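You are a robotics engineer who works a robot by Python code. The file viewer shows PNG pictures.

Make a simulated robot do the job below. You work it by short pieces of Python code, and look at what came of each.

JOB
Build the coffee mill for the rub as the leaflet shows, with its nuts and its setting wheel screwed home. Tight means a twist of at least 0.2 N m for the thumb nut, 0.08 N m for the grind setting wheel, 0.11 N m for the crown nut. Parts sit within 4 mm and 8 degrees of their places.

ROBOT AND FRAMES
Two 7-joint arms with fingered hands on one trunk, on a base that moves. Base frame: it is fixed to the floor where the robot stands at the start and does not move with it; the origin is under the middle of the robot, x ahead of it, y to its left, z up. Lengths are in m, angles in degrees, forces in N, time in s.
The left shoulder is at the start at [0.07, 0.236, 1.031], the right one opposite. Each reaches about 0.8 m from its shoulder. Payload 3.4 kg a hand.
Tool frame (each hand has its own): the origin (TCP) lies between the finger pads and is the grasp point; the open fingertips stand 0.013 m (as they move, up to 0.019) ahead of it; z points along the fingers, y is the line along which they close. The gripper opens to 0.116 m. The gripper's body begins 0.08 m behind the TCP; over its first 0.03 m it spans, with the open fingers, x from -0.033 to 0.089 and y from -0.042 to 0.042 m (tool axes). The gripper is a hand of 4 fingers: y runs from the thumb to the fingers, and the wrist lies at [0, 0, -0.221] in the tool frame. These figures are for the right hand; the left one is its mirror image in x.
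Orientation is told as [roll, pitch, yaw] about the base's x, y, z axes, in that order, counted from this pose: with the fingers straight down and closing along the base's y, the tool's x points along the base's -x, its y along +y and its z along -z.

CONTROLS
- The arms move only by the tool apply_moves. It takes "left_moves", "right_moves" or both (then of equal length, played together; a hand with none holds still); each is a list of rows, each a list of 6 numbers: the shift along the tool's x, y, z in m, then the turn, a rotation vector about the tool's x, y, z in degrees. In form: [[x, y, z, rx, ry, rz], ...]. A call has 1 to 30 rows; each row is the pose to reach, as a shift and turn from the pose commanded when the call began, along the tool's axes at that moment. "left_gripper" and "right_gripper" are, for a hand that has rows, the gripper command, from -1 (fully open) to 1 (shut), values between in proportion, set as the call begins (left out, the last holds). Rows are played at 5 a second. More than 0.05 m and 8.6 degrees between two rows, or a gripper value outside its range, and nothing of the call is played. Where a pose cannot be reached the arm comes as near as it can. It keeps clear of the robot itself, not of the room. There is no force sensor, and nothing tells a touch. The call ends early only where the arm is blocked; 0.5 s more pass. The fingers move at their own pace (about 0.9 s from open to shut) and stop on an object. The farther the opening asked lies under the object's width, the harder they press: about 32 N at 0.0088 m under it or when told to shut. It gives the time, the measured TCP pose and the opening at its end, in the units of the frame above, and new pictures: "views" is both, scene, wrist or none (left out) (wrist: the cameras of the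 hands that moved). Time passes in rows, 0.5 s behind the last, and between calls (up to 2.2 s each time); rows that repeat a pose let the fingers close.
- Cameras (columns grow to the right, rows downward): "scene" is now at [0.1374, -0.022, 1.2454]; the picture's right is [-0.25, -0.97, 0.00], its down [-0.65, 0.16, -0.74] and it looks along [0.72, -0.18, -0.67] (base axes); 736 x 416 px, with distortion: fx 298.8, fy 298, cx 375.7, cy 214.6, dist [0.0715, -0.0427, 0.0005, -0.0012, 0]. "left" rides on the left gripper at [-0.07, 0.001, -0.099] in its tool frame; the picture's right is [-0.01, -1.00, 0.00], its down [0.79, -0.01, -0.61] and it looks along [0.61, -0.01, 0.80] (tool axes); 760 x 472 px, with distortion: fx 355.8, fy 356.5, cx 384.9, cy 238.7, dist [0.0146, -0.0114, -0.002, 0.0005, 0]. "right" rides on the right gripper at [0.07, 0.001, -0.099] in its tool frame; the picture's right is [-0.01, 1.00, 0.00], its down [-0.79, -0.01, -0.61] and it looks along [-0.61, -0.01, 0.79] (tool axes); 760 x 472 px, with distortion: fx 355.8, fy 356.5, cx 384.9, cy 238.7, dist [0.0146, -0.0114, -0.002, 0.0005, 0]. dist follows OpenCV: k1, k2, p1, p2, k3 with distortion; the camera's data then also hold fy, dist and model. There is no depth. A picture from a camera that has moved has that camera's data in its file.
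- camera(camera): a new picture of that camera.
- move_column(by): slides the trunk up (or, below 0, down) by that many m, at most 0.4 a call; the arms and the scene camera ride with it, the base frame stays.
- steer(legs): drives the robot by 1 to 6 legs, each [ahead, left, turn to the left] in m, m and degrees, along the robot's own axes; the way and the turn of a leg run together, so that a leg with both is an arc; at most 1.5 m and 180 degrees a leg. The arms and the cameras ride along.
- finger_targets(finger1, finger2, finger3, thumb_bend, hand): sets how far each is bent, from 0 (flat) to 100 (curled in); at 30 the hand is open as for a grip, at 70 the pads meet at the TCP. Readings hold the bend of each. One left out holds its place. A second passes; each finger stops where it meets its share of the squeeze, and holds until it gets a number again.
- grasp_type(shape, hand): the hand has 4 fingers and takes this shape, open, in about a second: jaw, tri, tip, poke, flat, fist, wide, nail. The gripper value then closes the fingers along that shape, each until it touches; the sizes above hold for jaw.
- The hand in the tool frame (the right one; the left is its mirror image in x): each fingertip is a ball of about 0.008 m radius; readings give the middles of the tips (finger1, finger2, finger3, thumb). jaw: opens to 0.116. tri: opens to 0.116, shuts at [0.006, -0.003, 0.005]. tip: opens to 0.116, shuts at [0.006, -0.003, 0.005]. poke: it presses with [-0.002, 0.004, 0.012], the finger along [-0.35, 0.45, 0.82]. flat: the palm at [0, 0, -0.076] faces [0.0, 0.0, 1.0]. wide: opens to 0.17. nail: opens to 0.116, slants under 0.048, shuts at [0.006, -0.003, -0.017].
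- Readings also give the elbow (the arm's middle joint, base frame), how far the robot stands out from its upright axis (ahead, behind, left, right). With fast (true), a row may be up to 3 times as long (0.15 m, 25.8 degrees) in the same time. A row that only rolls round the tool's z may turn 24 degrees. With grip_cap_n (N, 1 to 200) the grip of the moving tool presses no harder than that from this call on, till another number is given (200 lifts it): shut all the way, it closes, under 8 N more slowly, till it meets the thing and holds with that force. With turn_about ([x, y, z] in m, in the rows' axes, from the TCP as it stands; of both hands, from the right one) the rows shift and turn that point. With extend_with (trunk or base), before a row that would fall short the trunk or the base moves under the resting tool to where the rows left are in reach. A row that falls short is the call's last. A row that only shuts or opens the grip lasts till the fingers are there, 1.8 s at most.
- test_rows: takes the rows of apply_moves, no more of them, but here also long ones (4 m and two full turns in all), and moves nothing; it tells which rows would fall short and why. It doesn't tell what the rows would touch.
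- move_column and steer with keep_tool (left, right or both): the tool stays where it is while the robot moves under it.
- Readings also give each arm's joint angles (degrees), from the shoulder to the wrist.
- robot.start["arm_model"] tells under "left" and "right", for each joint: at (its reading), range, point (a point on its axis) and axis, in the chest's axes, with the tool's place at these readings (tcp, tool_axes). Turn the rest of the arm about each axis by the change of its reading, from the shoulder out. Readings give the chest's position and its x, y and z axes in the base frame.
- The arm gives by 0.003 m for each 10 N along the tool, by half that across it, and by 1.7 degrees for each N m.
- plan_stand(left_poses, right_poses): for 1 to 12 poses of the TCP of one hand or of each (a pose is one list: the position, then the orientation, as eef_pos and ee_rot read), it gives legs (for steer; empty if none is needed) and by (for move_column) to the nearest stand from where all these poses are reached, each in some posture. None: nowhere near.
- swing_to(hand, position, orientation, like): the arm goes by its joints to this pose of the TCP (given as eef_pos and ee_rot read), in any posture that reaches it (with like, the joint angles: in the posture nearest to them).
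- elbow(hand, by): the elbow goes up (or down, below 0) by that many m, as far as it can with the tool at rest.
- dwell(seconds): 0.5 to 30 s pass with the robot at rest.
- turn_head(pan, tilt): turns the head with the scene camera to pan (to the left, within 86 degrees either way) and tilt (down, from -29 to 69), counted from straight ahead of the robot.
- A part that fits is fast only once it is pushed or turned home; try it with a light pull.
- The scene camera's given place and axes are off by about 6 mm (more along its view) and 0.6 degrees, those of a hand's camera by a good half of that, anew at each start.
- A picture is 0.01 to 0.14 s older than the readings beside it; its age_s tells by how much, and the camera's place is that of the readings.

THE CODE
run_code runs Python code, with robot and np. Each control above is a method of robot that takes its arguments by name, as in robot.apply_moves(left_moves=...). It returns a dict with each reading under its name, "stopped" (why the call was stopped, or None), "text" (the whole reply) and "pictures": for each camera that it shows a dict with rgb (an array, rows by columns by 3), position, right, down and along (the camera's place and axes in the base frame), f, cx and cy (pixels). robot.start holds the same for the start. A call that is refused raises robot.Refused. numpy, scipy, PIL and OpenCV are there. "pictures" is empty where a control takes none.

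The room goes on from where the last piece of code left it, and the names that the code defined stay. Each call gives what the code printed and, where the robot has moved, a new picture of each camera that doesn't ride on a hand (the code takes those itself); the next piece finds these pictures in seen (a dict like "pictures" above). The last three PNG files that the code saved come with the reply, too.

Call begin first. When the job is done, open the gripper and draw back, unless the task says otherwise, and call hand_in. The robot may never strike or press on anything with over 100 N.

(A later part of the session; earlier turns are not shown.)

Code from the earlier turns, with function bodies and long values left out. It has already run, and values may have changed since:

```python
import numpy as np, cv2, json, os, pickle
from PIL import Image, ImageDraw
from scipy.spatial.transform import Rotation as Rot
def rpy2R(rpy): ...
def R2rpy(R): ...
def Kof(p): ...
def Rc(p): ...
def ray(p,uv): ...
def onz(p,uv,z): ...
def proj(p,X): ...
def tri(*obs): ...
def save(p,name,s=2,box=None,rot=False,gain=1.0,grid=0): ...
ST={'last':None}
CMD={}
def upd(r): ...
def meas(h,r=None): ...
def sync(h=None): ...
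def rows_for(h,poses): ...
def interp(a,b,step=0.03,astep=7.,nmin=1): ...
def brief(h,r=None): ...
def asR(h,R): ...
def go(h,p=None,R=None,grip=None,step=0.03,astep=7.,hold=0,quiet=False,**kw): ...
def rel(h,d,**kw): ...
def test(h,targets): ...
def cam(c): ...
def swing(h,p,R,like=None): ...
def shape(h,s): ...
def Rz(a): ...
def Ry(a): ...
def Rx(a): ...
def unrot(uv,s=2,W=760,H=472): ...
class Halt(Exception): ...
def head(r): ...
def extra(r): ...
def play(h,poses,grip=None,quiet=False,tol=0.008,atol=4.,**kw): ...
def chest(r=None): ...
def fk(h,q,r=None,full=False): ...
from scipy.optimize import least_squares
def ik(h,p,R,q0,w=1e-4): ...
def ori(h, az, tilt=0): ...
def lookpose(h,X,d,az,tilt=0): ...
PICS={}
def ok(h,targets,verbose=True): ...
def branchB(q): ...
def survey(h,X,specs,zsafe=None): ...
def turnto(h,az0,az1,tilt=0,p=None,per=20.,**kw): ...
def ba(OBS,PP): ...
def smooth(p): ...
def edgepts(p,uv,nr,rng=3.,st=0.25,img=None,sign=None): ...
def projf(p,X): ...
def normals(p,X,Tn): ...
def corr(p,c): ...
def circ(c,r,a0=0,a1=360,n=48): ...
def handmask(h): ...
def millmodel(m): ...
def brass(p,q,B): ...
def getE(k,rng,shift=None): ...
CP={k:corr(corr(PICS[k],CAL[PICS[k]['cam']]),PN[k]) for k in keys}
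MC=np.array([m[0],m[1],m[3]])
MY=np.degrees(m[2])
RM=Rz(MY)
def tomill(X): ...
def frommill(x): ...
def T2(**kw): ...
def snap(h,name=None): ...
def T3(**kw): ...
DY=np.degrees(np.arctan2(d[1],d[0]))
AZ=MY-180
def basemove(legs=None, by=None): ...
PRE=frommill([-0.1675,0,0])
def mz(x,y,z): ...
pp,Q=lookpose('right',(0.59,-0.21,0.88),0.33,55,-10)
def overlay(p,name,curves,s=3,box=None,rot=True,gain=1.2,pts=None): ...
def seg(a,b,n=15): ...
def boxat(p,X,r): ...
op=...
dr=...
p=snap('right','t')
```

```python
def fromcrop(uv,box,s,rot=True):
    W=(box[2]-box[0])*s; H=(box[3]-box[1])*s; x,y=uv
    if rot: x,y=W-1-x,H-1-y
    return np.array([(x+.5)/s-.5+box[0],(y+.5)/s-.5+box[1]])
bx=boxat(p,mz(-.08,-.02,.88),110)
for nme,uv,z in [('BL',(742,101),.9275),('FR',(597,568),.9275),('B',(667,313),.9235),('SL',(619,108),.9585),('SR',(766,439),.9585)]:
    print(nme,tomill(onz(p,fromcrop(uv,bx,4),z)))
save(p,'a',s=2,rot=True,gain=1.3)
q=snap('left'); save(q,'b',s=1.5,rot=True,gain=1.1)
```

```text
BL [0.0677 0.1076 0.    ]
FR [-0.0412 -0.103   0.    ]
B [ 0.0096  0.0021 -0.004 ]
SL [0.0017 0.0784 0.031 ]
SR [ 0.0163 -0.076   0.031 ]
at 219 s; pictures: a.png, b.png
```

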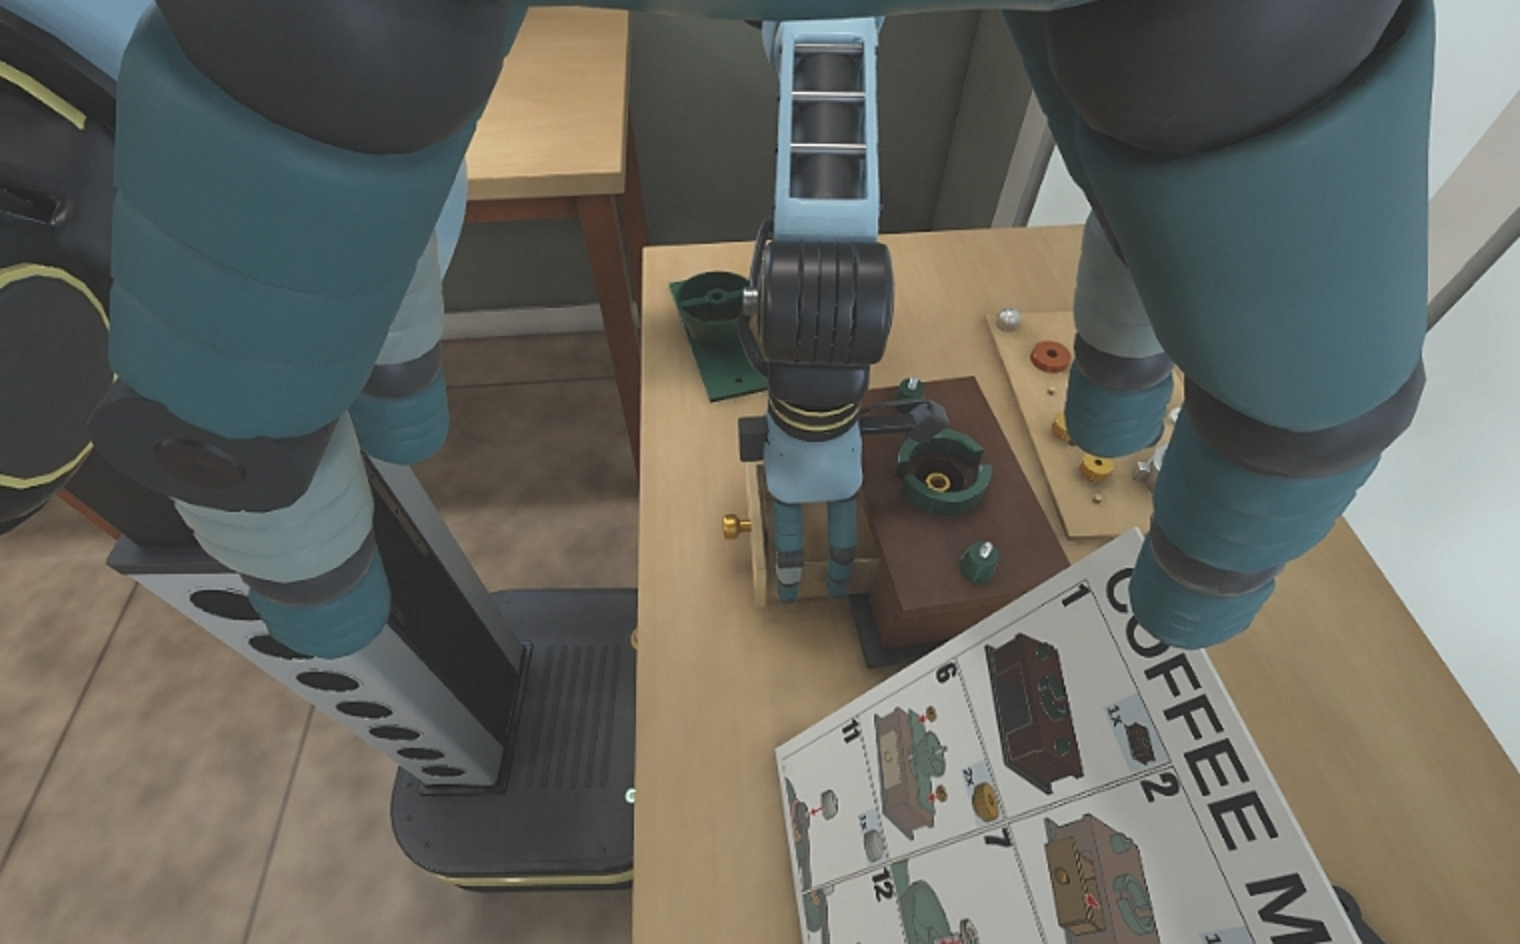

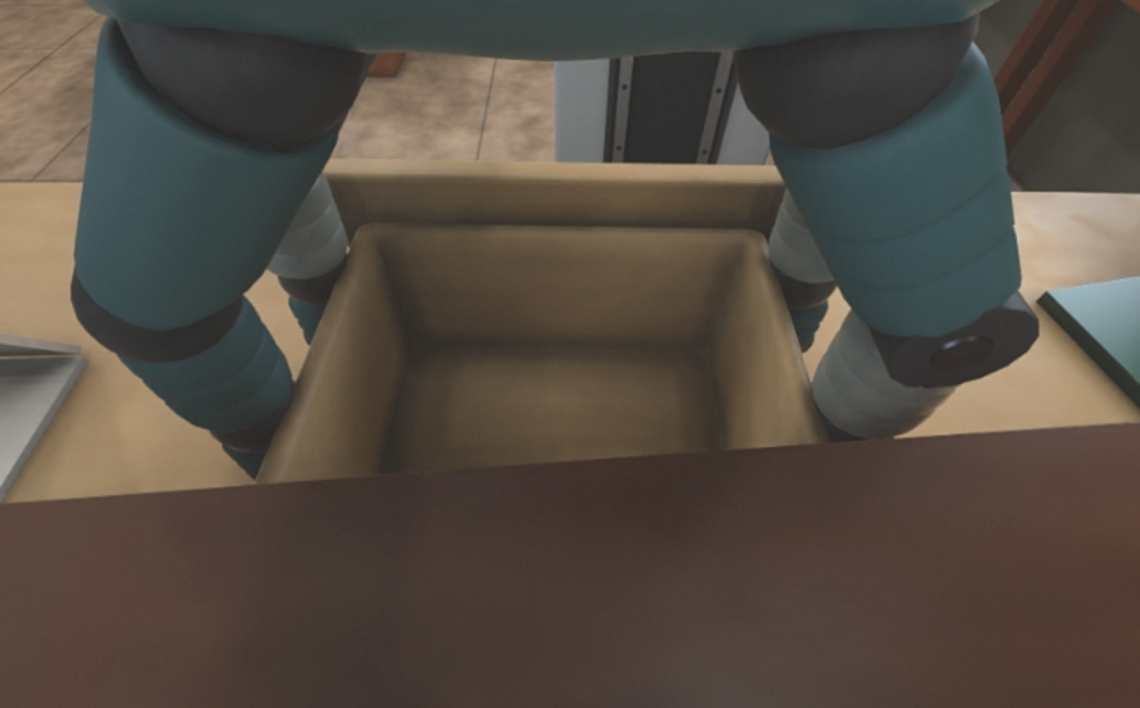

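```python
def fitmill(pics,m0=None,rngs=(5,2.5),fixz=True,masks=None,verbose=True):
    global MC,MY,RM
    x=np.array(m0 if m0 is not None else [MC[0],MC[1],np.radians(MY)])
    for rng in rngs:
        E=[]
        for p in pics:
            X,Tn,N=millmodel([*x,0.9275,0.063,0.1]); uv,nr=normals(p,X,Tn); e,g,good=edgepts(p,uv,nr,rng)
            hid=((p['position']-X)*N).sum(1)<0.002
            # inside of the edge must look like the mill's top
            ui=np.clip(projf(p,X-N*0.004).round().astype(int),0,[759,471]); c=smooth(p)[ui[:,1],ui[:,0]]
            dep=(X-p['position'])@p['along']
            good&=(c[:,0]>1.15*c[:,1])&(c[:,1]<1.3*c[:,2])&(g>8)&hid&(dep>0.02)
            E.append((e,nr,good))
        def f(x):
            X=millmodel([*x,0.9275,0.063,0.1])[0]
            return np.concatenate([(((projf(p,X)-e)*nr).sum(1)*np.linalg.norm(X-p['position'],axis=1)/p['f']*1000)[g] for p,(e,nr,g) in zip(pics,E)])
        s=least_squares(f,x,loss='cauchy',f_scale=0.5,x_scale=[1e-3,1e-3,1e-2]); x=s.x
    if verbose: print('mill',x[:2],np.degrees(x[2]),'n',[e[2].reshape(4,14).sum(1) for e in E],'rms mm',np.sqrt(np.median(s.fun**2)))
    MC=np.array([x[0],x[1],0.9275]); MY=np.degrees(x[2]); RM=Rz(MY); return x
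MC0,MY0=MC.copy(),MY
c=frommill([0.0125,0.002,0])
fitmill([p,q],[c[0],c[1],np.radians(MY+5.2)],rngs=(8,4,2.5))
print('drawer TCP in mill',tomill(meas('left')[0]))
X=millmodel([MC[0],MC[1],np.radians(MY),0.9275,0.063,0.1])[0]
overlay(p,'a',[X],s=4,box=boxat(p,MC,110)); overlay(q,'b',[X[((X-q['position'])@q['along'])>0.02]],s=1.2)
```

```text
mill [ 0.6862 -0.1662] 9.725739796124108 n [array([13,  8,  0,  0]), array([0, 0, 0, 0])] rms mm 0.06966996579836039
drawer TCP in mill [-0.1067  0.0042 -0.0404]
at 219 s; pictures: a.png, b.png
```

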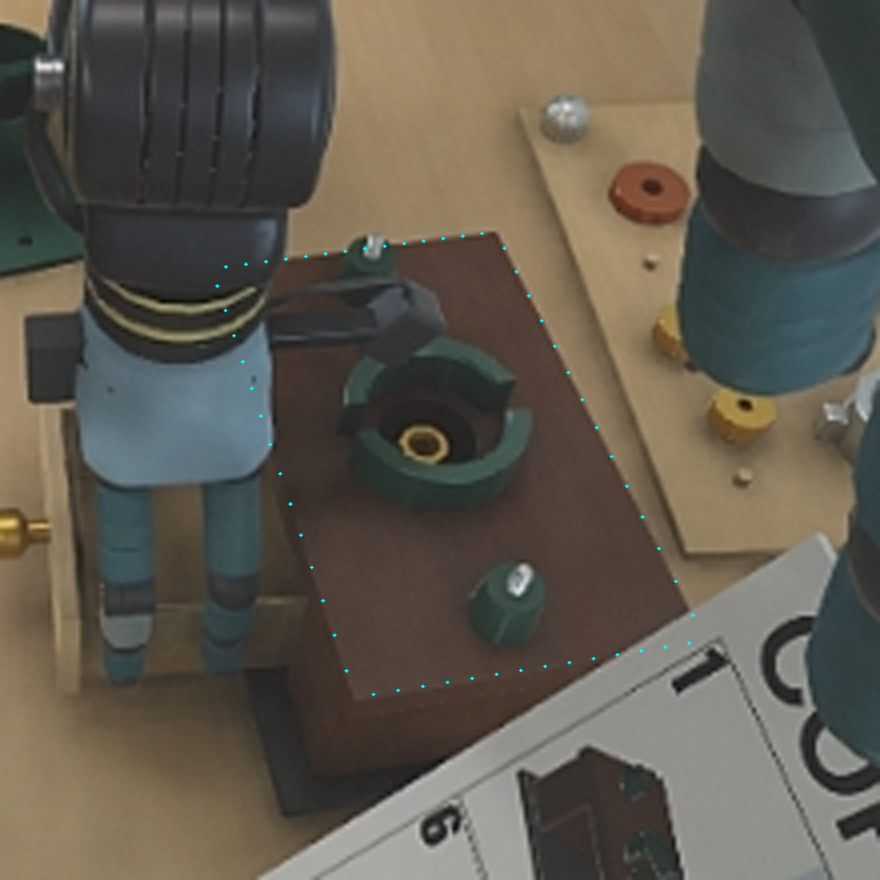

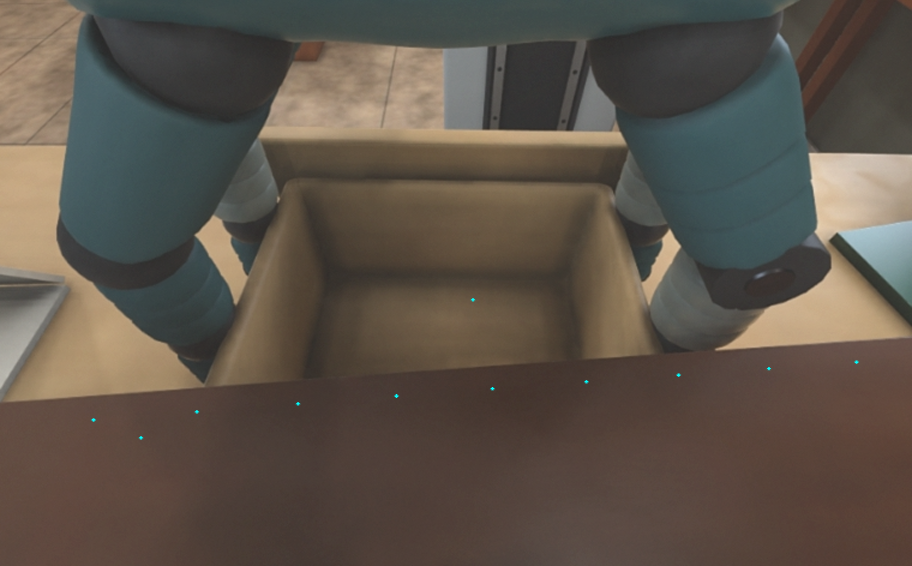

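```python
tp,tq=meas('left')
def cam2tcp(p):
    # TCP pose implied by the (raw) camera pose of a picture
    c,R=p['raw']; h=p['cam']; Q=R@RCT[h].T; return c-Q@PCT[h],Q
PCT={h:np.mean([p_['Q'].T@(p_['position']-p_['tcp']) for p_ in PICS.values() if p_['cam']==h],0) for h in ['left','right']}
RCT={h:Rot.from_matrix([p_['Q'].T@Rc(p_) for p_ in PICS.values() if p_['cam']==h]).mean().as_matrix() for h in ['left','right']}
print(PCT)
PCT={'left':np.array([-0.0698,0.0005,-0.0985]),'right':np.array([0.0700,0.0008,-0.0985])}
tp,tq=cam2tcp(q)
for uv in [(258,483),(352,232),(768,238),(830,440)]:
    X=onz(q,unrot(uv,1.5),tp[2]+0.0125); print(tq.T@(X-tp))
AZ=MY-180
go('left',mz(-0.107,-0.001,0.8855),ori('left',AZ),step=0.001,astep=1,hold=1)
go('left',mz(-0.0955,-0.001,0.8855),step=0.002,hold=1)
p=snap('right','t'); fitmill([p])
overlay(p,'a',[X],s=4,box=boxat(p,mz(-.08,-.02,.88),110))
```

```text
{'left': array([-0.0695,  0.0002, -0.0985]), 'right': array([ 0.0699,  0.0006, -0.0982])}
[-0.0331 -0.0499 -0.0122]
[ 0.032  -0.0504 -0.0124]
[ 0.0315  0.0518 -0.0128]
[-0.0234  0.0509 -0.0127]
t=221.0 left pos=[ 0.5819 -0.1865  0.887 ] rot=[0.0, 0.1, 9.6] err_mm=[ 1.  -1.2  1.5] erot=[-0.   0.1 -0.1] w=0.1002 bend=[36.0, 36.0, 37.0, 36.0] J=[80.6, 2.9, -105.0, 93.2, -100.7, 75.3, 12.4] stop=None
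t=222.6 left pos=[ 0.5916 -0.1833  0.8859] rot=[0.0, 0.1, 9.7] err_mm=[-0.6  0.   0.4] erot=[-0.   0.1 -0. ] w=0.1002 bend=[36.0, 36.0, 37.0, 36.0] J=[80.7, 3.2, -104.6, 91.4, -100.1, 75.2, 10.3] stop=None
mill [ 0.6862 -0.166 ] 9.695535792742755 n [array([13,  5,  0,  0])] rms mm 0.09560301258448528
at 223 s; pictures: scene, a.png
```

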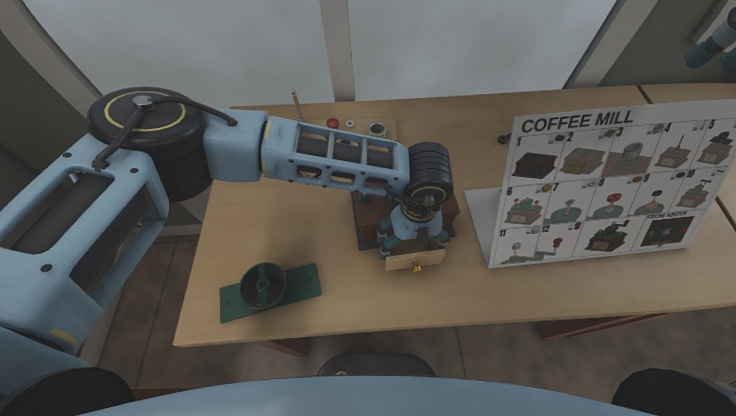

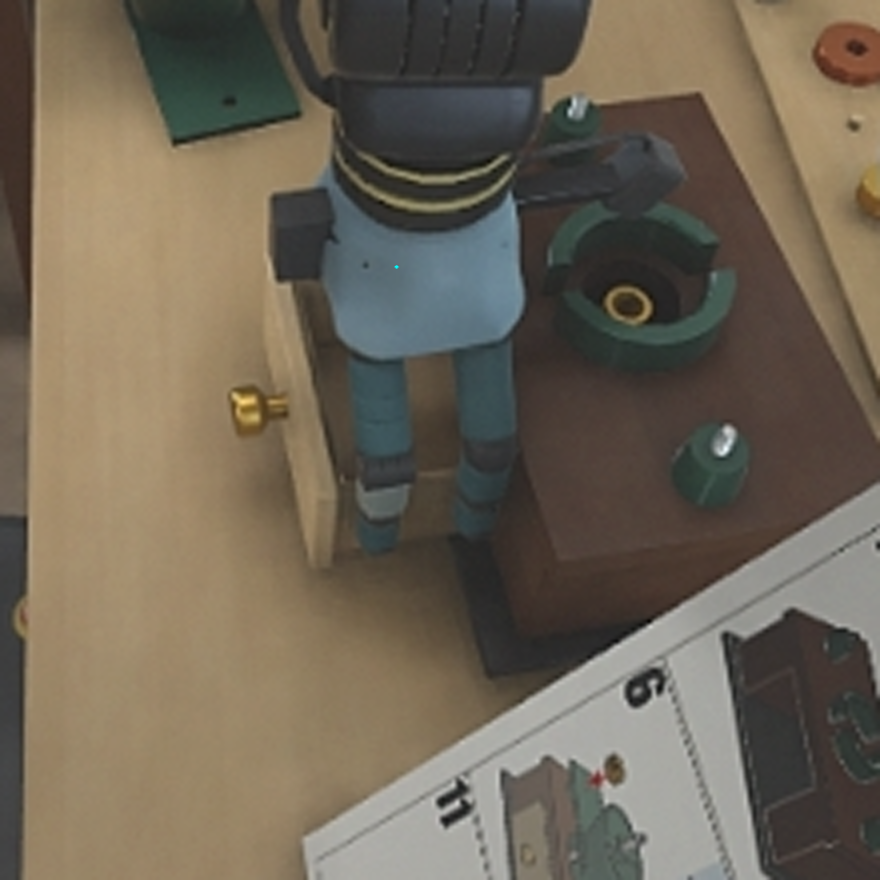

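```python
TAB={}; ims=[]
for sh in ['tip','tri','nail','jaw']:
    shape('right',sh)
    for g in [-0.3,0.1,0.4,0.6,0.8,1.0]:
        r=go('right',grip=g,hold=2,quiet=True)
        TAB[sh,g]=(r['right_grip_width'],r['right_bend'],np.array(r['right_fingertips']))
        print(sh,g,r['right_grip_width'],r['right_bend'],(np.array(r['right_fingertips'])*1000).round(0).astype(int).tolist())
        if g==0.6: ims.append(cam('right')['rgb'][::-1,::-1])
    go('right',grip=-1,hold=2,quiet=True)
save(np.vstack([np.hstack(ims[:2]),np.hstack(ims[2:])]),'a',s=1,gain=1.2)
```

```text
right tip 0.1153 [30.0, 30.0, 30.0, 30.0] [[0.0189, 0.0663, 0.0056], [-0.0194, 0.0658, 0.0045], [-0.0196, -0.0661, 0.0042], [0.0193, -0.0665, 0.004]]
tip -0.3 0.0755 [44.0, 44.0, 44.0, 44.0] [[19, 45, 5], [-19, 45, 5], [-19, -46, 6], [20, -46, 5]]
tip 0.1 0.0518 [52.0, 52.0, 52.0, 52.0] [[19, 33, 5], [-19, 34, 5], [-19, -34, 5], [19, -34, 6]]
tip 0.4 0.0345 [58.0, 58.0, 58.0, 58.0] [[19, 25, 5], [-18, 25, 5], [-19, -25, 4], [19, -26, 4]]
tip 0.6 0.0235 [62.0, 62.0, 62.0, 62.0] [[18, 19, 4], [-19, 19, 4], [-19, -20, 4], [19, -19, 5]]
tip 0.8 0.011 [67.0, 67.0, 67.0, 66.0] [[18, 12, 4], [-19, 12, 4], [-19, -13, 4], [19, -12, 4]]
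tip 1.0 0.0001 [72.0, 72.0, 72.0, 72.0] [[19, 5, 4], [-18, 4, 3], [-19, -5, 4], [19, -4, 2]]
right tri 0.1157 [30.0, 30.0, 30.0, 30.0] [[0.0192, 0.0663, 0.0053], [-0.0188, 0.0667, 0.0028], [-0.0187, -0.0659, 0.0056], [0.0188, -0.0658, 0.0056]]
tri -0.3 0.0761 [44.0, 45.0, 44.0, 44.0] [[19, 45, 6], [-19, 44, 5], [-19, -45, 4], [19, -45, 5]]
tri 0.1 0.0517 [52.0, 52.0, 52.0, 52.0] [[19, 34, 5], [-19, 34, 5], [-19, -34, 5], [19, -34, 5]]
tri 0.4 0.0345 [58.0, 58.0, 58.0, 58.0] [[19, 24, 5], [-20, 25, 5], [-20, -25, 5], [19, -25, 5]]
tri 0.6 0.0233 [62.0, 62.0, 62.0, 62.0] [[18, 20, 5], [-18, 20, 5], [-20, -19, 5], [19, -20, 5]]
tri 0.8 0.0111 [66.0, 66.0, 66.0, 66.0] [[18, 14, 5], [-19, 13, 5], [-19, -12, 5], [19, -14, 4]]
tri 1.0 0.0 [71.0, 72.0, 72.0, 72.0] [[19, 5, 4], [-18, 5, 4], [-18, -4, 4], [18, -4, 3]]
right nail 0.115 [30.0, 30.0, 30.0, 30.0] [[0.0187, 0.0663, 0.0048], [-0.0187, 0.0655, 0.0044], [-0.019, -0.0667, 0.0037], [0.0193, -0.0662, 0.0048]]
nail -0.3 0.0755 [44.0, 45.0, 45.0, 44.0] [[18, 45, 5], [-19, 45, 4], [-18, -45, 5], [19, -47, 6]]
nail 0.1 0.0514 [56.0, 55.0, 56.0, 48.0] [[18, 31, -10], [-19, 31, -11], [-19, -31, -11], [20, -32, -11]]
nail 0.4 0.0339 [62.0, 62.0, 62.0, 48.0] [[19, 26, -17], [-19, 25, -17], [-19, -25, -17], [19, -25, -17]]
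nail 0.6 0.0226 [67.0, 67.0, 66.0, 48.0] [[18, 20, -18], [-19, 20, -18], [-20, -19, -17], [19, -19, -17]]
nail 0.8 0.0117 [72.0, 72.0, 72.0, 48.0] [[19, 13, -18], [-20, 14, -18], [-20, -12, -18], [20, -14, -16]]
nail 1.0 0.0 [77.0, 77.0, 77.0, 56.0] [[19, 5, -19], [-19, 5, -19], [-19, -3, -18], [20, -4, -19]]
right jaw 0.1153 [30.0, 30.0, 30.0, 31.0] [[0.0195, 0.0647, 0.0051], [-0.0188, 0.0659, 0.0047], [-0.0187, -0.0656, 0.0043], [0.0187, -0.0662, 0.0056]]
jaw -0.3 0.0759 [44.0, 44.0, 44.0, 44.0] [[19, 45, 5], [-19, 46, 5], [-19, -46, 5], [19, -46, 5]]
jaw 0.1 0.0512 [52.0, 52.0, 52.0, 52.0] [[18, 34, 5], [-19, 34, 5], [-20, -33, 5], [19, -35, 4]]
jaw 0.4 0.0343 [58.0, 58.0, 58.0, 58.0] [[19, 25, 4], [-19, 25, 5], [-19, -25, 6], [19, -25, 5]]
jaw 0.6 0.0226 [62.0, 63.0, 62.0, 63.0] [[19, 20, 5], [-19, 20, 4], [-18, -19, 5], [19, -18, 5]]
jaw 0.8 0.0126 [67.0, 66.0, 66.0, 66.0] [[19, 13, 4], [-19, 13, 4], [-19, -14, 4], [19, -15, 4]]
jaw 1.0 0.0 [71.0, 72.0, 72.0, 72.0] [[19, 6, 4], [-19, 5, 4], [-19, -5, 5], [18, -3, 3]]
at 267 s; pictures: scene, a.png
```

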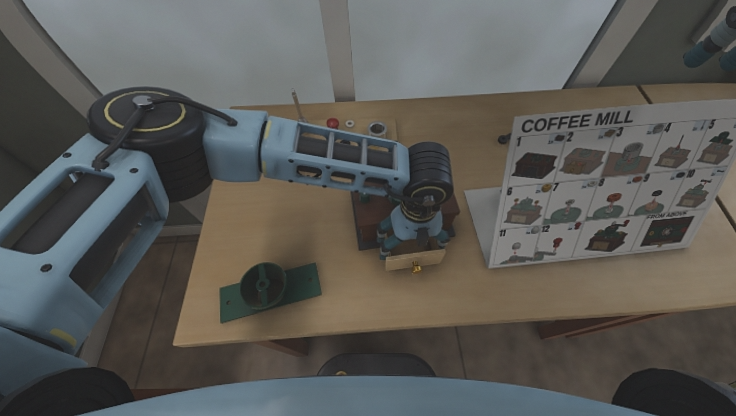

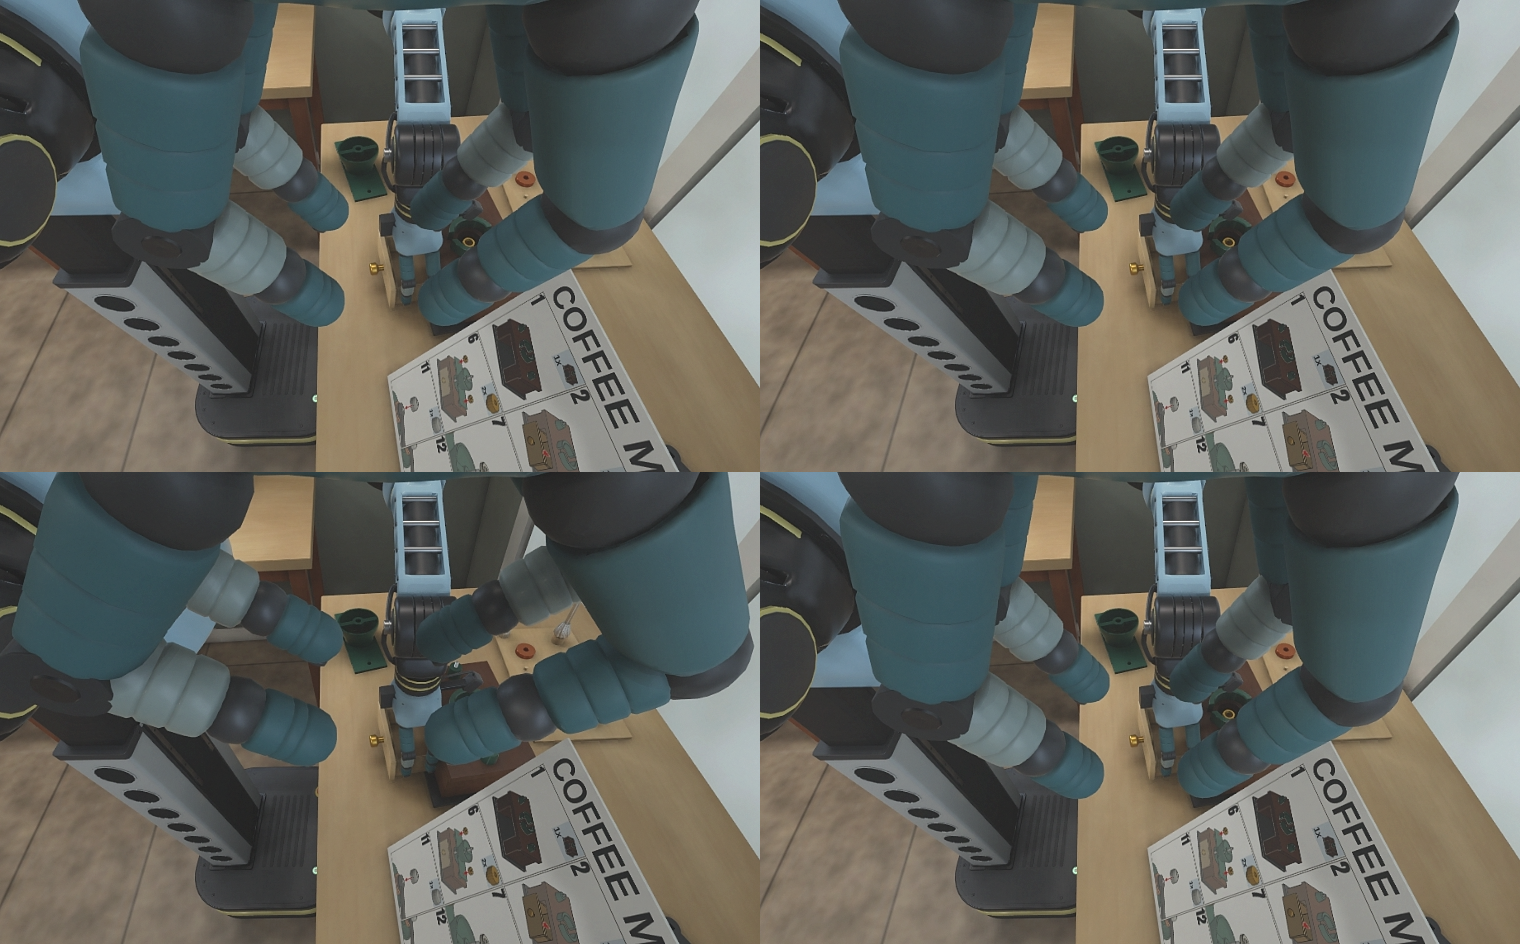

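```python
def rot_about(h,P,Rw,n=4):
    p0,Q0=CMD[h]; rv=Rot.from_matrix(Rw).as_rotvec(); out=[]
    for i in range(1,n+1):
        Ri=Rot.from_rotvec(rv*i/n).as_matrix(); out.append((P+Ri@(p0-P),Ri@Q0))
    return out
piv=mz(-0.0766,0,0.853)
play('left',rot_about('left',piv,RM@Ry(-8)@RM.T,6))
go('left',grip=-0.85,hold=3)
go('left',grip=-1,hold=3)
p=snap('right','t'); 
rel('left',[0,0,0.03],step=0.01)
q=snap('left','t2')
rel('left',[-0.02,-0.003,0.05],step=0.02)
p2=snap('right','t3')
bx=boxat(p,mz(-.10,-.02,.88),90)
save(np.hstack([overlay(p,None,[],s=4,box=bx),overlay(p2,None,[],s=4,box=bx)]),'a',s=1)
save(snap('left','t4'),'b',rot=True,s=1.5)
```

```text
t=268.6 left pos=[ 0.588  -0.1857  0.8823] rot=[-0.3, -8.0, 9.9] err_mm=[ 0.  -1.7 -0.2] erot=[-0.3 -0.   0.1] w=0.0993 bend=[36.0, 36.0, 37.0, 36.0] J=[82.2, 1.4, -108.0, 96.3, -108.2, 75.2, 19.5] stop=None
t=270.3 left pos=[ 0.588  -0.1856  0.8826] rot=[-0.3, -8.0, 9.9] err_mm=[ 0.  -1.6  0.1] erot=[-0.3 -0.   0.1] w=0.1081 bend=[33.0, 33.0, 34.0, 33.0] J=[82.3, 1.4, -108.0, 96.3, -108.2, 75.2, 19.5] stop=None
t=271.4 left pos=[ 0.5881 -0.1855  0.8825] rot=[-0.3, -8.0, 9.9] err_mm=[ 0.1 -1.5 -0. ] erot=[-0.3 -0.   0.1] w=0.1161 bend=[29.0, 30.0, 30.0, 17.0] J=[82.3, 1.4, -108.0, 96.3, -108.2, 75.2, 19.5] stop=None
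t=272.6 left pos=[ 0.5876 -0.1833  0.9137] rot=[-0.3, -8.0, 9.9] err_mm=[-0.4  0.7  1.2] erot=[-0.3 -0.   0.1] w=0.1161 bend=[29.0, 30.0, 30.0, 17.0] J=[85.1, 2.8, -105.1, 99.3, -105.4, 78.0, 19.6] stop=None
t=273.8 left pos=[ 0.5689 -0.1882  0.9636] rot=[-0.4, -8.0, 9.9] err_mm=[ 0.9 -1.2  1.1] erot=[-0.4 -0.1  0.1] w=0.1161 bend=[29.0, 30.0, 30.0, 17.0] J=[90.4, 2.8, -100.6, 104.8, -100.1, 82.5, 23.1] stop=None
at 274 s; pictures: scene, a.png, b.png
```

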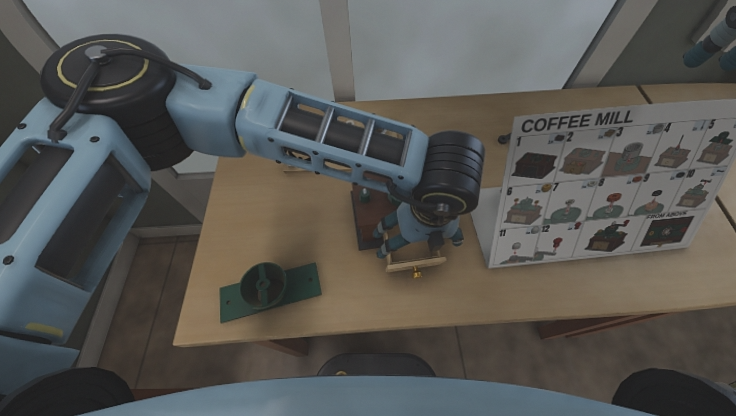

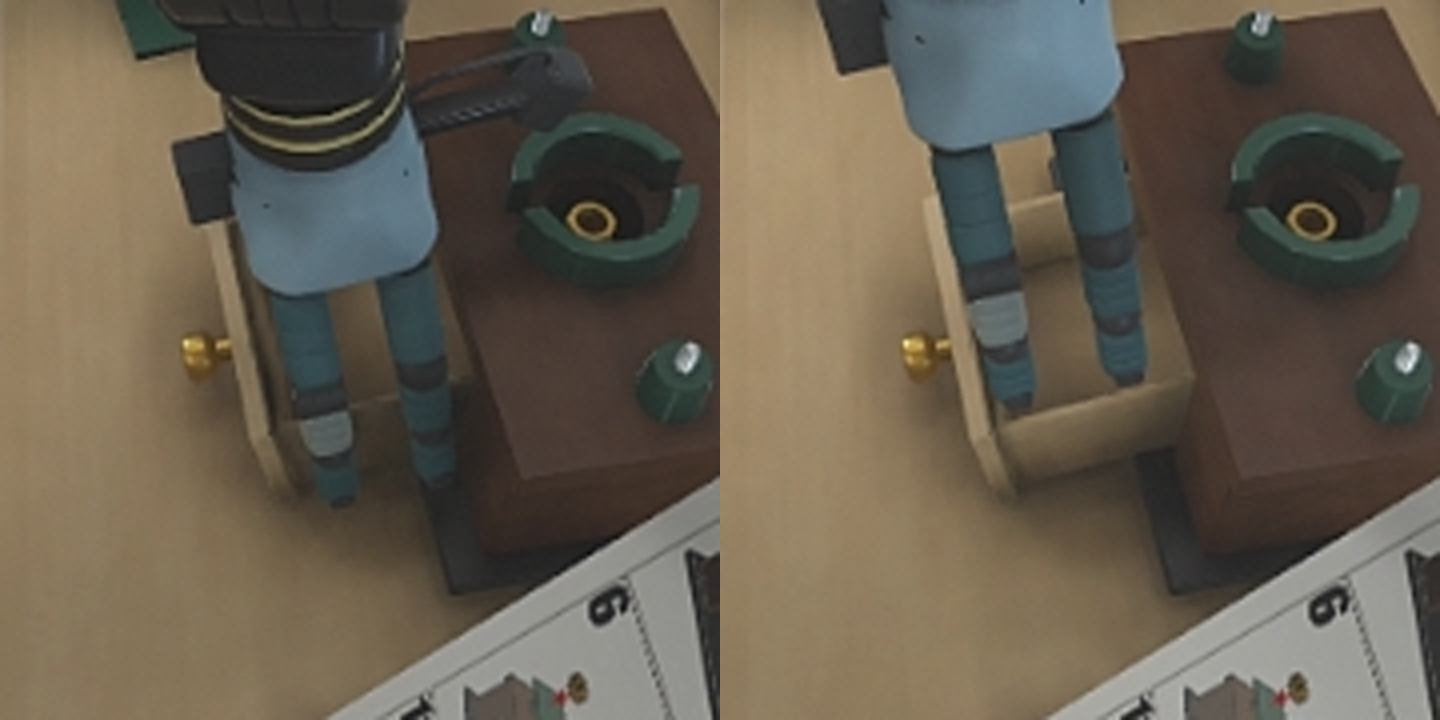

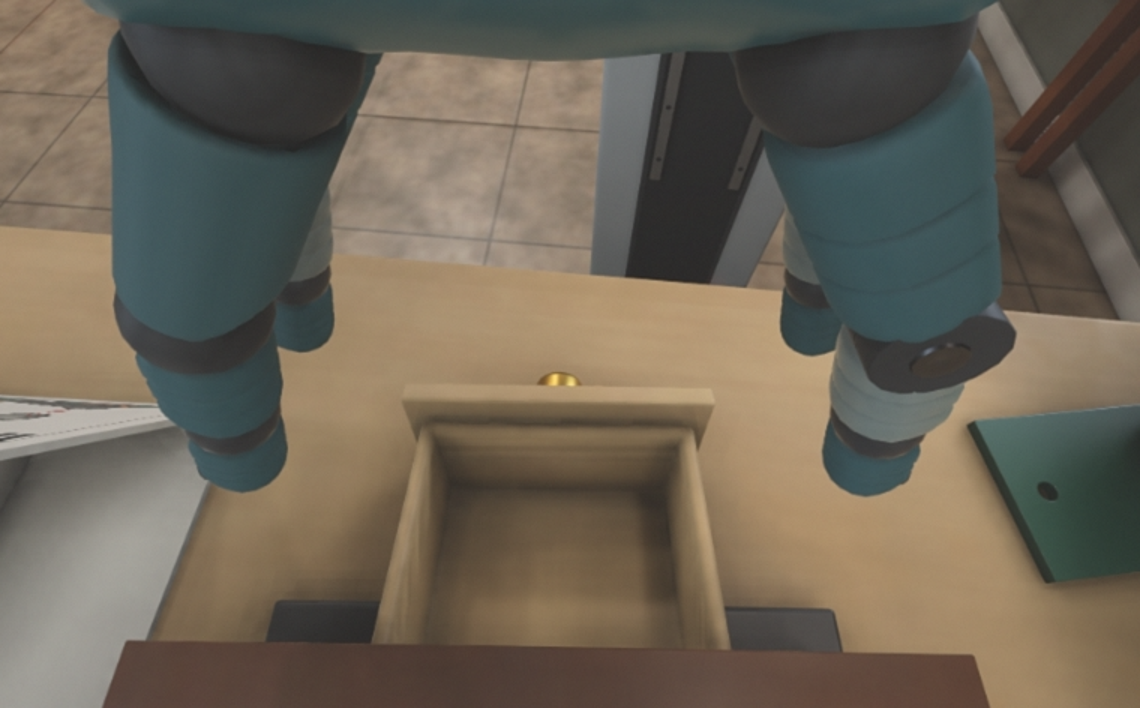

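```python
go('left',mz(-0.185,0,0.935),ori('left',AZ),grip=0.0)
q=snap('left','t'); p=snap('right','t2'); fitmill([p])
K0=mz(-0.158,0,0.866); b1=boxat(q,K0,50); b2=boxat(p,K0,50)
save(np.hstack([overlay(q,None,[[K0]],s=7,box=b1),overlay(p,None,[[K0]],s=7,box=b2)]),'a',s=1)
```

```text
t=275.0 left pos=[ 0.5031 -0.1975  0.9374] rot=[-0.2, -0.1, 9.7] err_mm=[-0.8 -0.4  2.4] erot=[-0.2 -0.1 -0. ] w=0.0599 bend=[49.0, 50.0, 49.0, 50.0] J=[85.1, 0.6, -101.7, 107.7, -98.6, 80.3, 28.2] stop=None
mill [ 0.683  -0.1698] 9.693463873299795 n [array([13, 10,  0,  0])] rms mm 0.10614445686890346
at 275 s; pictures: scene, a.png
```

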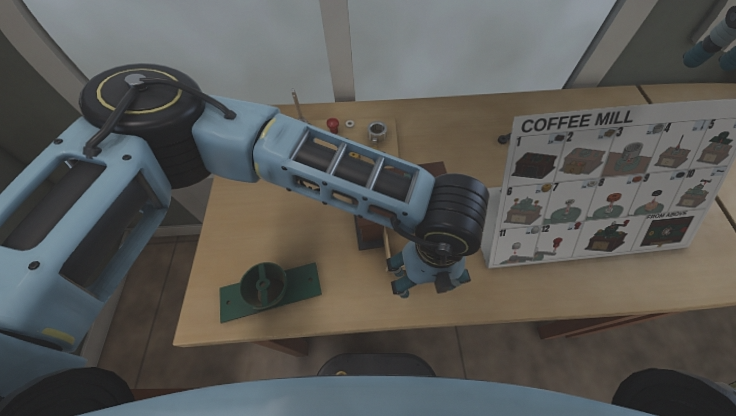

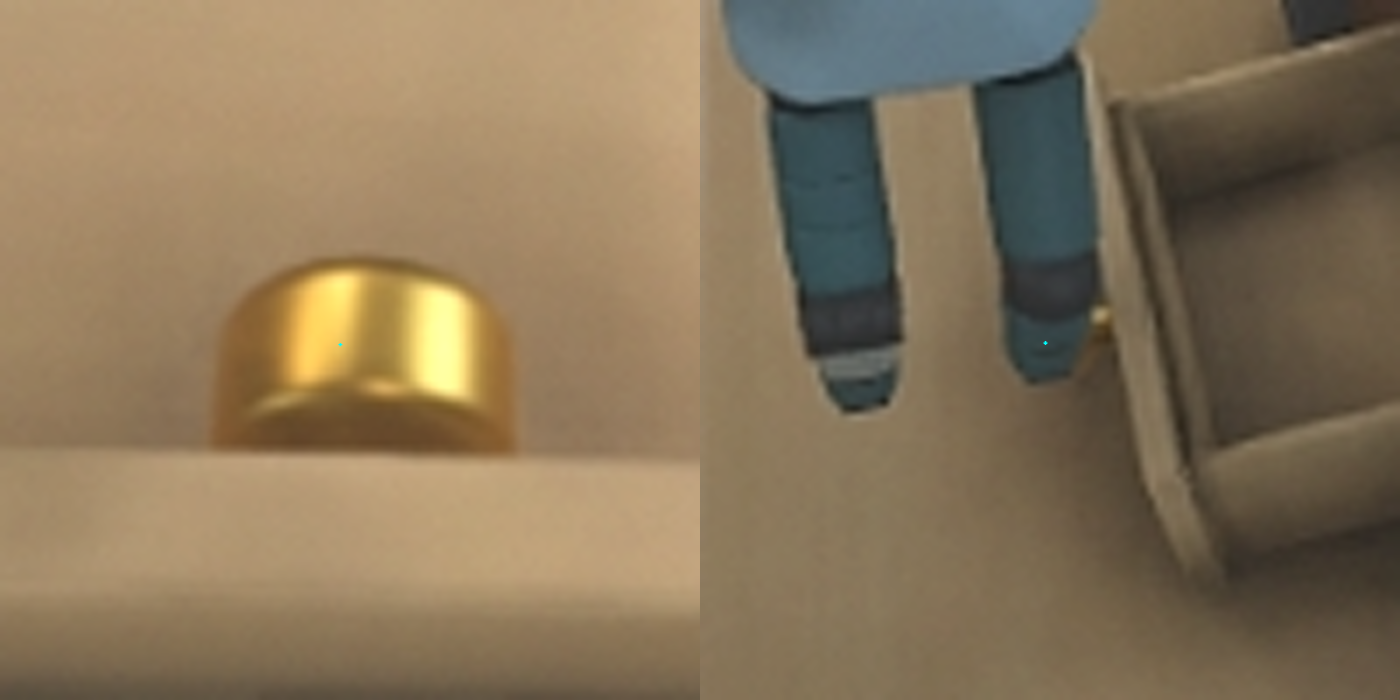

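```python
REF=np.array([[0.8469,-0.1067,0.8642],[0.847,0.0392,0.8576],[0.528,0.0133,0.843],[0.8092,-0.1709,0.8459],[0.7457,-0.3206,0.8414]])
X=millmodel([MC[0],MC[1],np.radians(MY),0.9275,0.063,0.1])[0]
overlay(p,'a',[X,REF],s=4,box=(180,130,440,350))
X2=millmodel([0.6862,-0.166,np.radians(MY),0.9275,0.063,0.1])[0]
overlay(CP['t4'],'b',[X[((X-CP['t4']['position'])@CP['t4']['along'])>0.05],X2[((X2-CP['t4']['position'])@CP['t4']['along'])>0.05],REF[2:3]],s=2)
print(p['position'],CP['t3']['position'],cam2tcp(p)[0],meas('right')[0],CMD['right'][0])
```

```text
[ 0.5353 -0.4883  1.3653] [ 0.5354 -0.4883  1.3652] [ 0.5372 -0.4192  1.2695] [ 0.5373 -0.4194  1.2715] [ 0.5384 -0.4196  1.2695]
at 275 s; pictures: a.png, b.png
```

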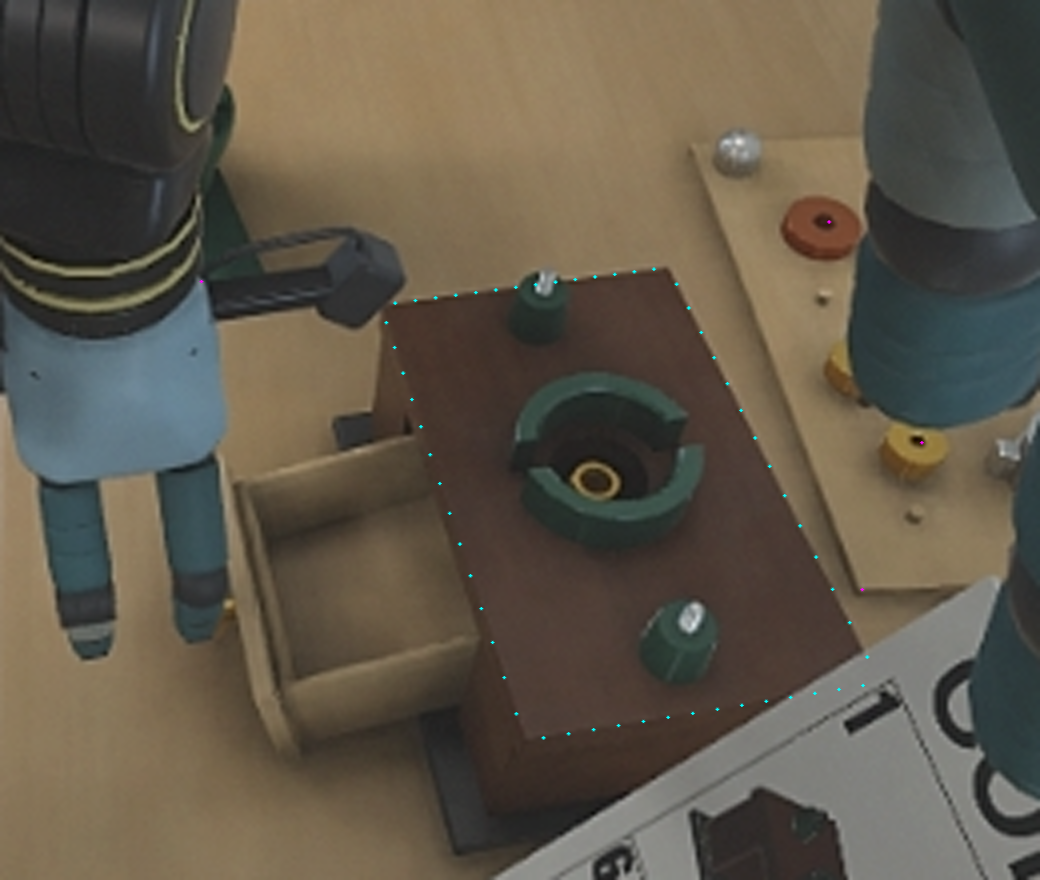

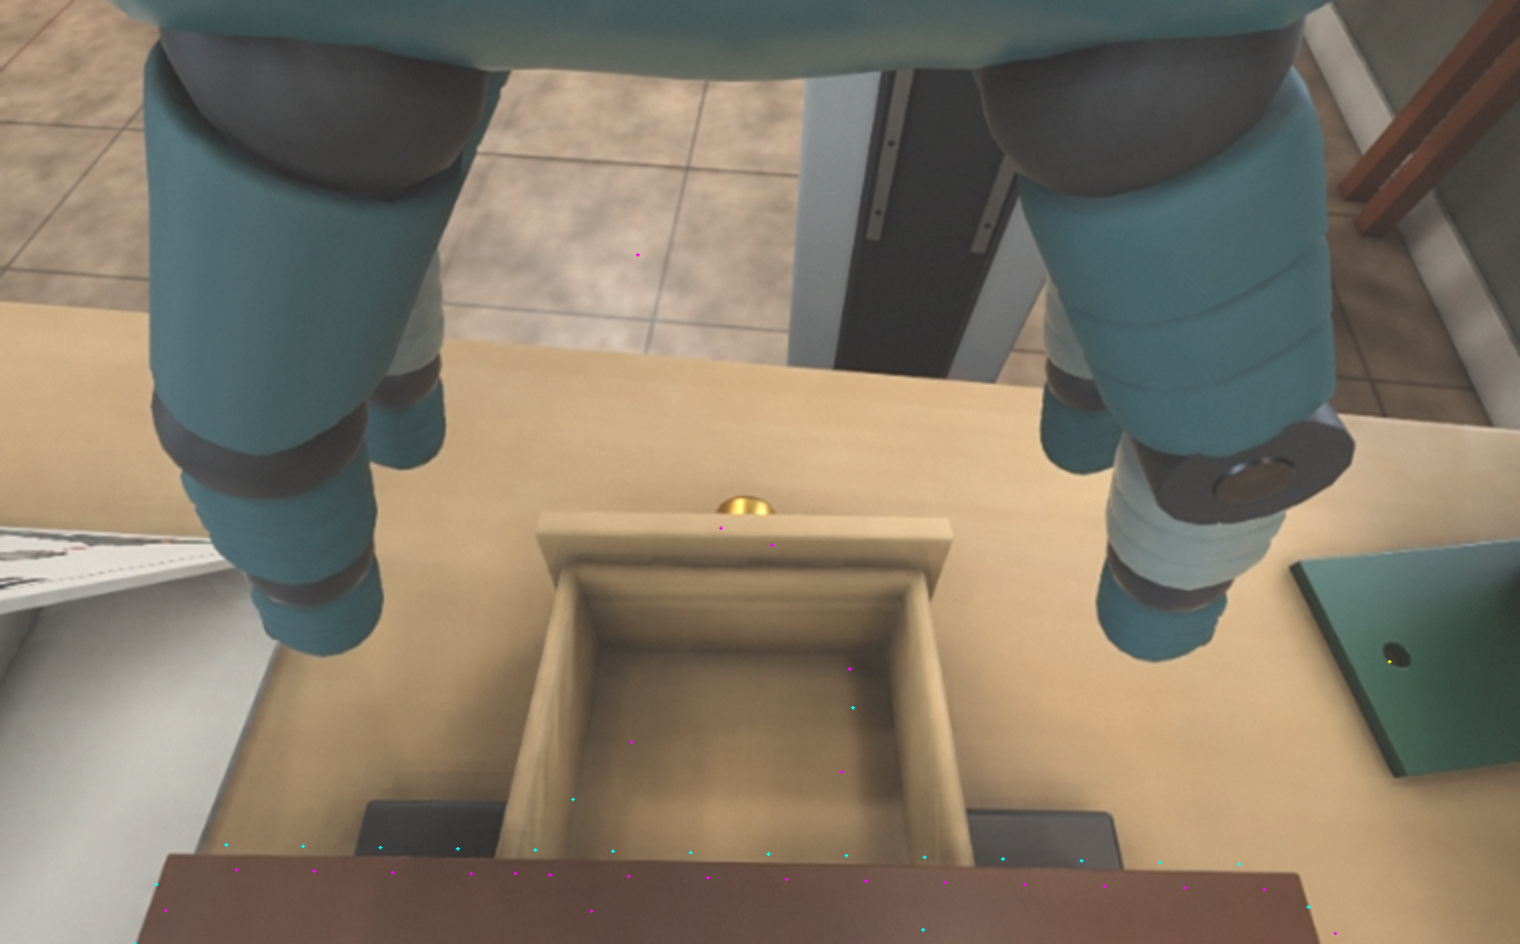

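```python
MC[:2]=[0.6845,-0.168]
K=onz(q,fromcrop((365,420),b1,7),0.867); print(K,tomill(K))
K2=tri((q,fromcrop((365,420),b1,7)),(CP['t3'],fromcrop((918-720,355),bx,4))); print(K2)
def tcp_for(h,X,Q,off): return np.array(X)-Q@np.array(off)
Q=ori('left',AZ)
Kp=tcp_for('left',K,Q,[-0.019,0,0.005]); print(Kp)
go('left',Kp+[0,0,0.03],Q,grip=0.2,step=0.015)
go('left',Kp,Q,step=0.01,hold=1)
q=snap('left','t'); p=snap('right','t2')
save(np.hstack([overlay(q,None,[],s=3,box=boxat(q,K,120)),overlay(p,None,[],s=9,box=boxat(p,K,40))]),'a',s=1)
```

```text
[ 0.5318 -0.1938  0.867 ] [-0.1549  0.0003 -0.0605]
(array([ 0.5302, -0.1937,  0.8642]), [0.0009, 0.0009])
[ 0.5131 -0.197   0.872 ]
t=276.2 left pos=[ 0.5125 -0.1975  0.9019] rot=[-0.1, 0.0, 9.7] err_mm=[-0.6 -0.5 -0.1] erot=[-0.1 -0.  -0. ] w=0.0455 bend=[54.0, 54.0, 54.0, 55.0] J=[82.2, 0.2, -105.4, 104.0, -101.8, 77.1, 26.1] stop=None
t=277.2 left pos=[ 0.5128 -0.1965  0.8747] rot=[-0.1, -0.1, 9.8] err_mm=[-0.3  0.5  2.7] erot=[-0.1 -0.1  0.1] w=0.046 bend=[54.0, 54.0, 54.0, 55.0] J=[79.5, -0.8, -108.4, 101.4, -104.6, 74.5, 25.7] stop=None
at 277 s; pictures: scene, a.png
```

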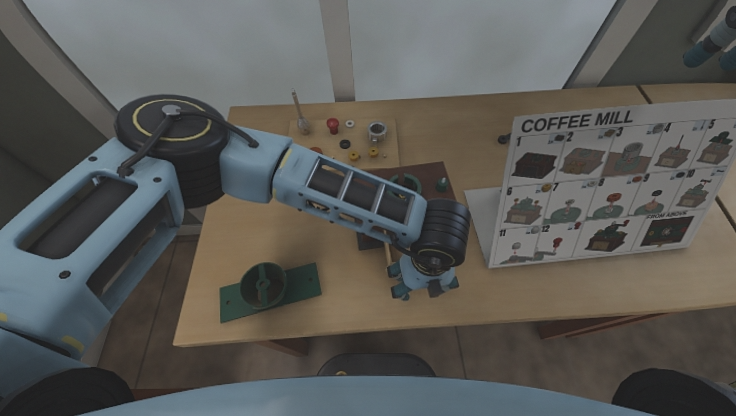

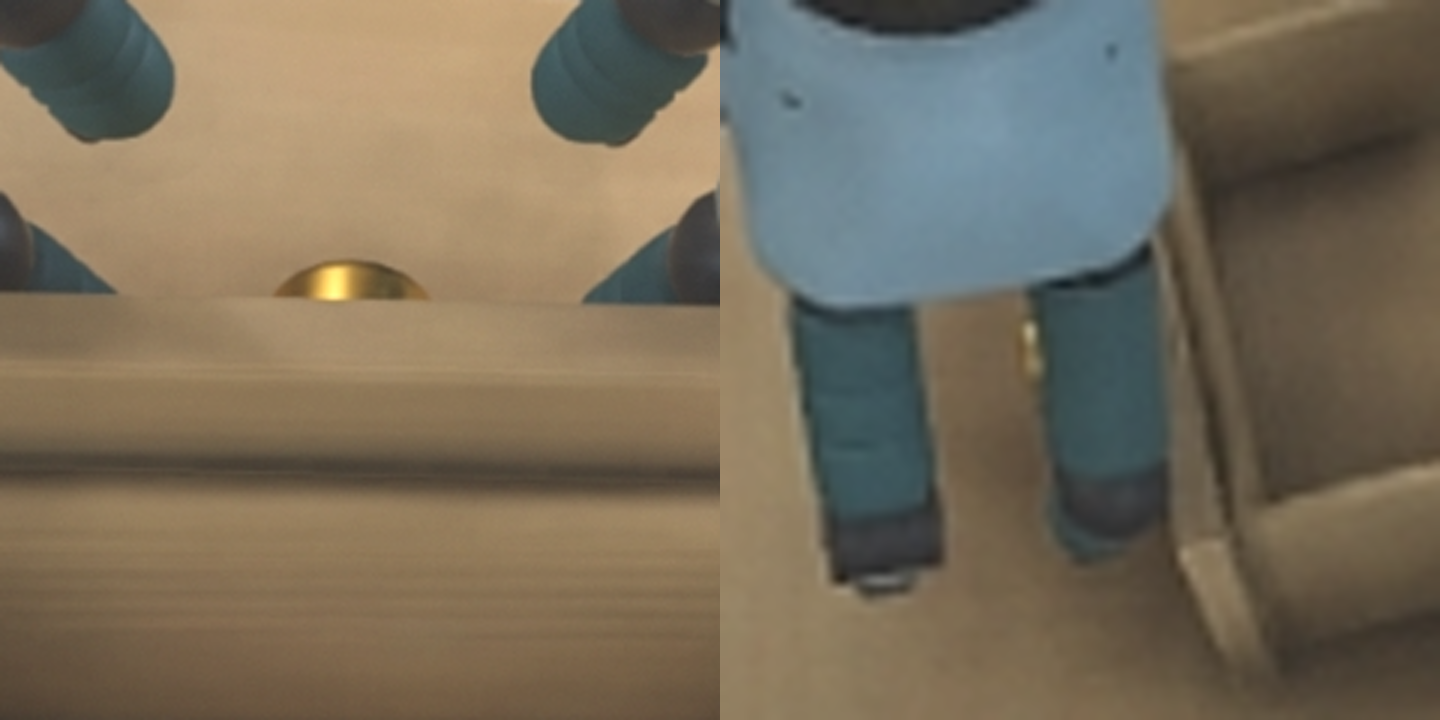

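```python
rel('left',RM@[-0.001,0,-0.003],step=0.002)
go('left',grip=1,hold=5,grip_cap_n=12)
print(ST['last']['left_fingertips'])
q0=snap('left')
piv=mz(-0.0766,0,0.853)
play('left',rot_about('left',piv,RM@Ry(5)@RM.T,3),quiet=True)
k=CMD['left'][0]+CMD['left'][1]@[-0.019,0,0.005]; print(tomill(k),k)
rel('left',[0.002,0,0.8835-k[2]],step=0.003,hold=1)
q=snap('left','t'); p=snap('right','t2')
save(np.hstack([overlay(q0,None,[],s=1),overlay(q,None,[],s=1)]),'a',s=1)
overlay(p,'b',[],s=5,box=boxat(p,K+[0.04,0,0],80))
```

```text
t=278.0 left pos=[ 0.512  -0.197   0.8697] rot=[-0.2, -0.1, 9.8] err_mm=[-0.1  0.2  0.7] erot=[-0.2 -0.1  0.1] w=0.046 bend=[54.0, 54.0, 54.0, 55.0] J=[79.1, -0.9, -108.9, 101.0, -105.0, 74.1, 25.6] stop=None
t=280.8 left pos=[ 0.5121 -0.197   0.8696] rot=[-0.2, -0.1, 9.8] err_mm=[0.  0.2 0.6] erot=[-0.2 -0.1  0.1] w=0.0118 bend=[64.0, 71.0, 71.0, 66.0] J=[79.1, -0.9, -108.9, 101.0, -105.0, 74.1, 25.6] stop=None
[[-0.0186, 0.0168, 0.0042], [0.0185, 0.0072, 0.003], [0.0183, -0.0064, 0.0027], [-0.0189, -0.0118, 0.0038]]
[-0.1546  0.0003 -0.0566] [ 0.5321 -0.1937  0.8709]
t=283.9 left pos=[ 0.5159 -0.1969  0.8908] rot=[-0.1, 4.8, 9.8] err_mm=[ 0.1 -0.   0.7] erot=[-0.1 -0.2  0.1] w=0.0051 bend=[68.0, 70.0, 71.0, 68.0] J=[79.8, 1.4, -105.0, 100.1, -98.7, 75.3, 20.2] stop=None
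at 284 s; pictures: scene, a.png, b.png
```

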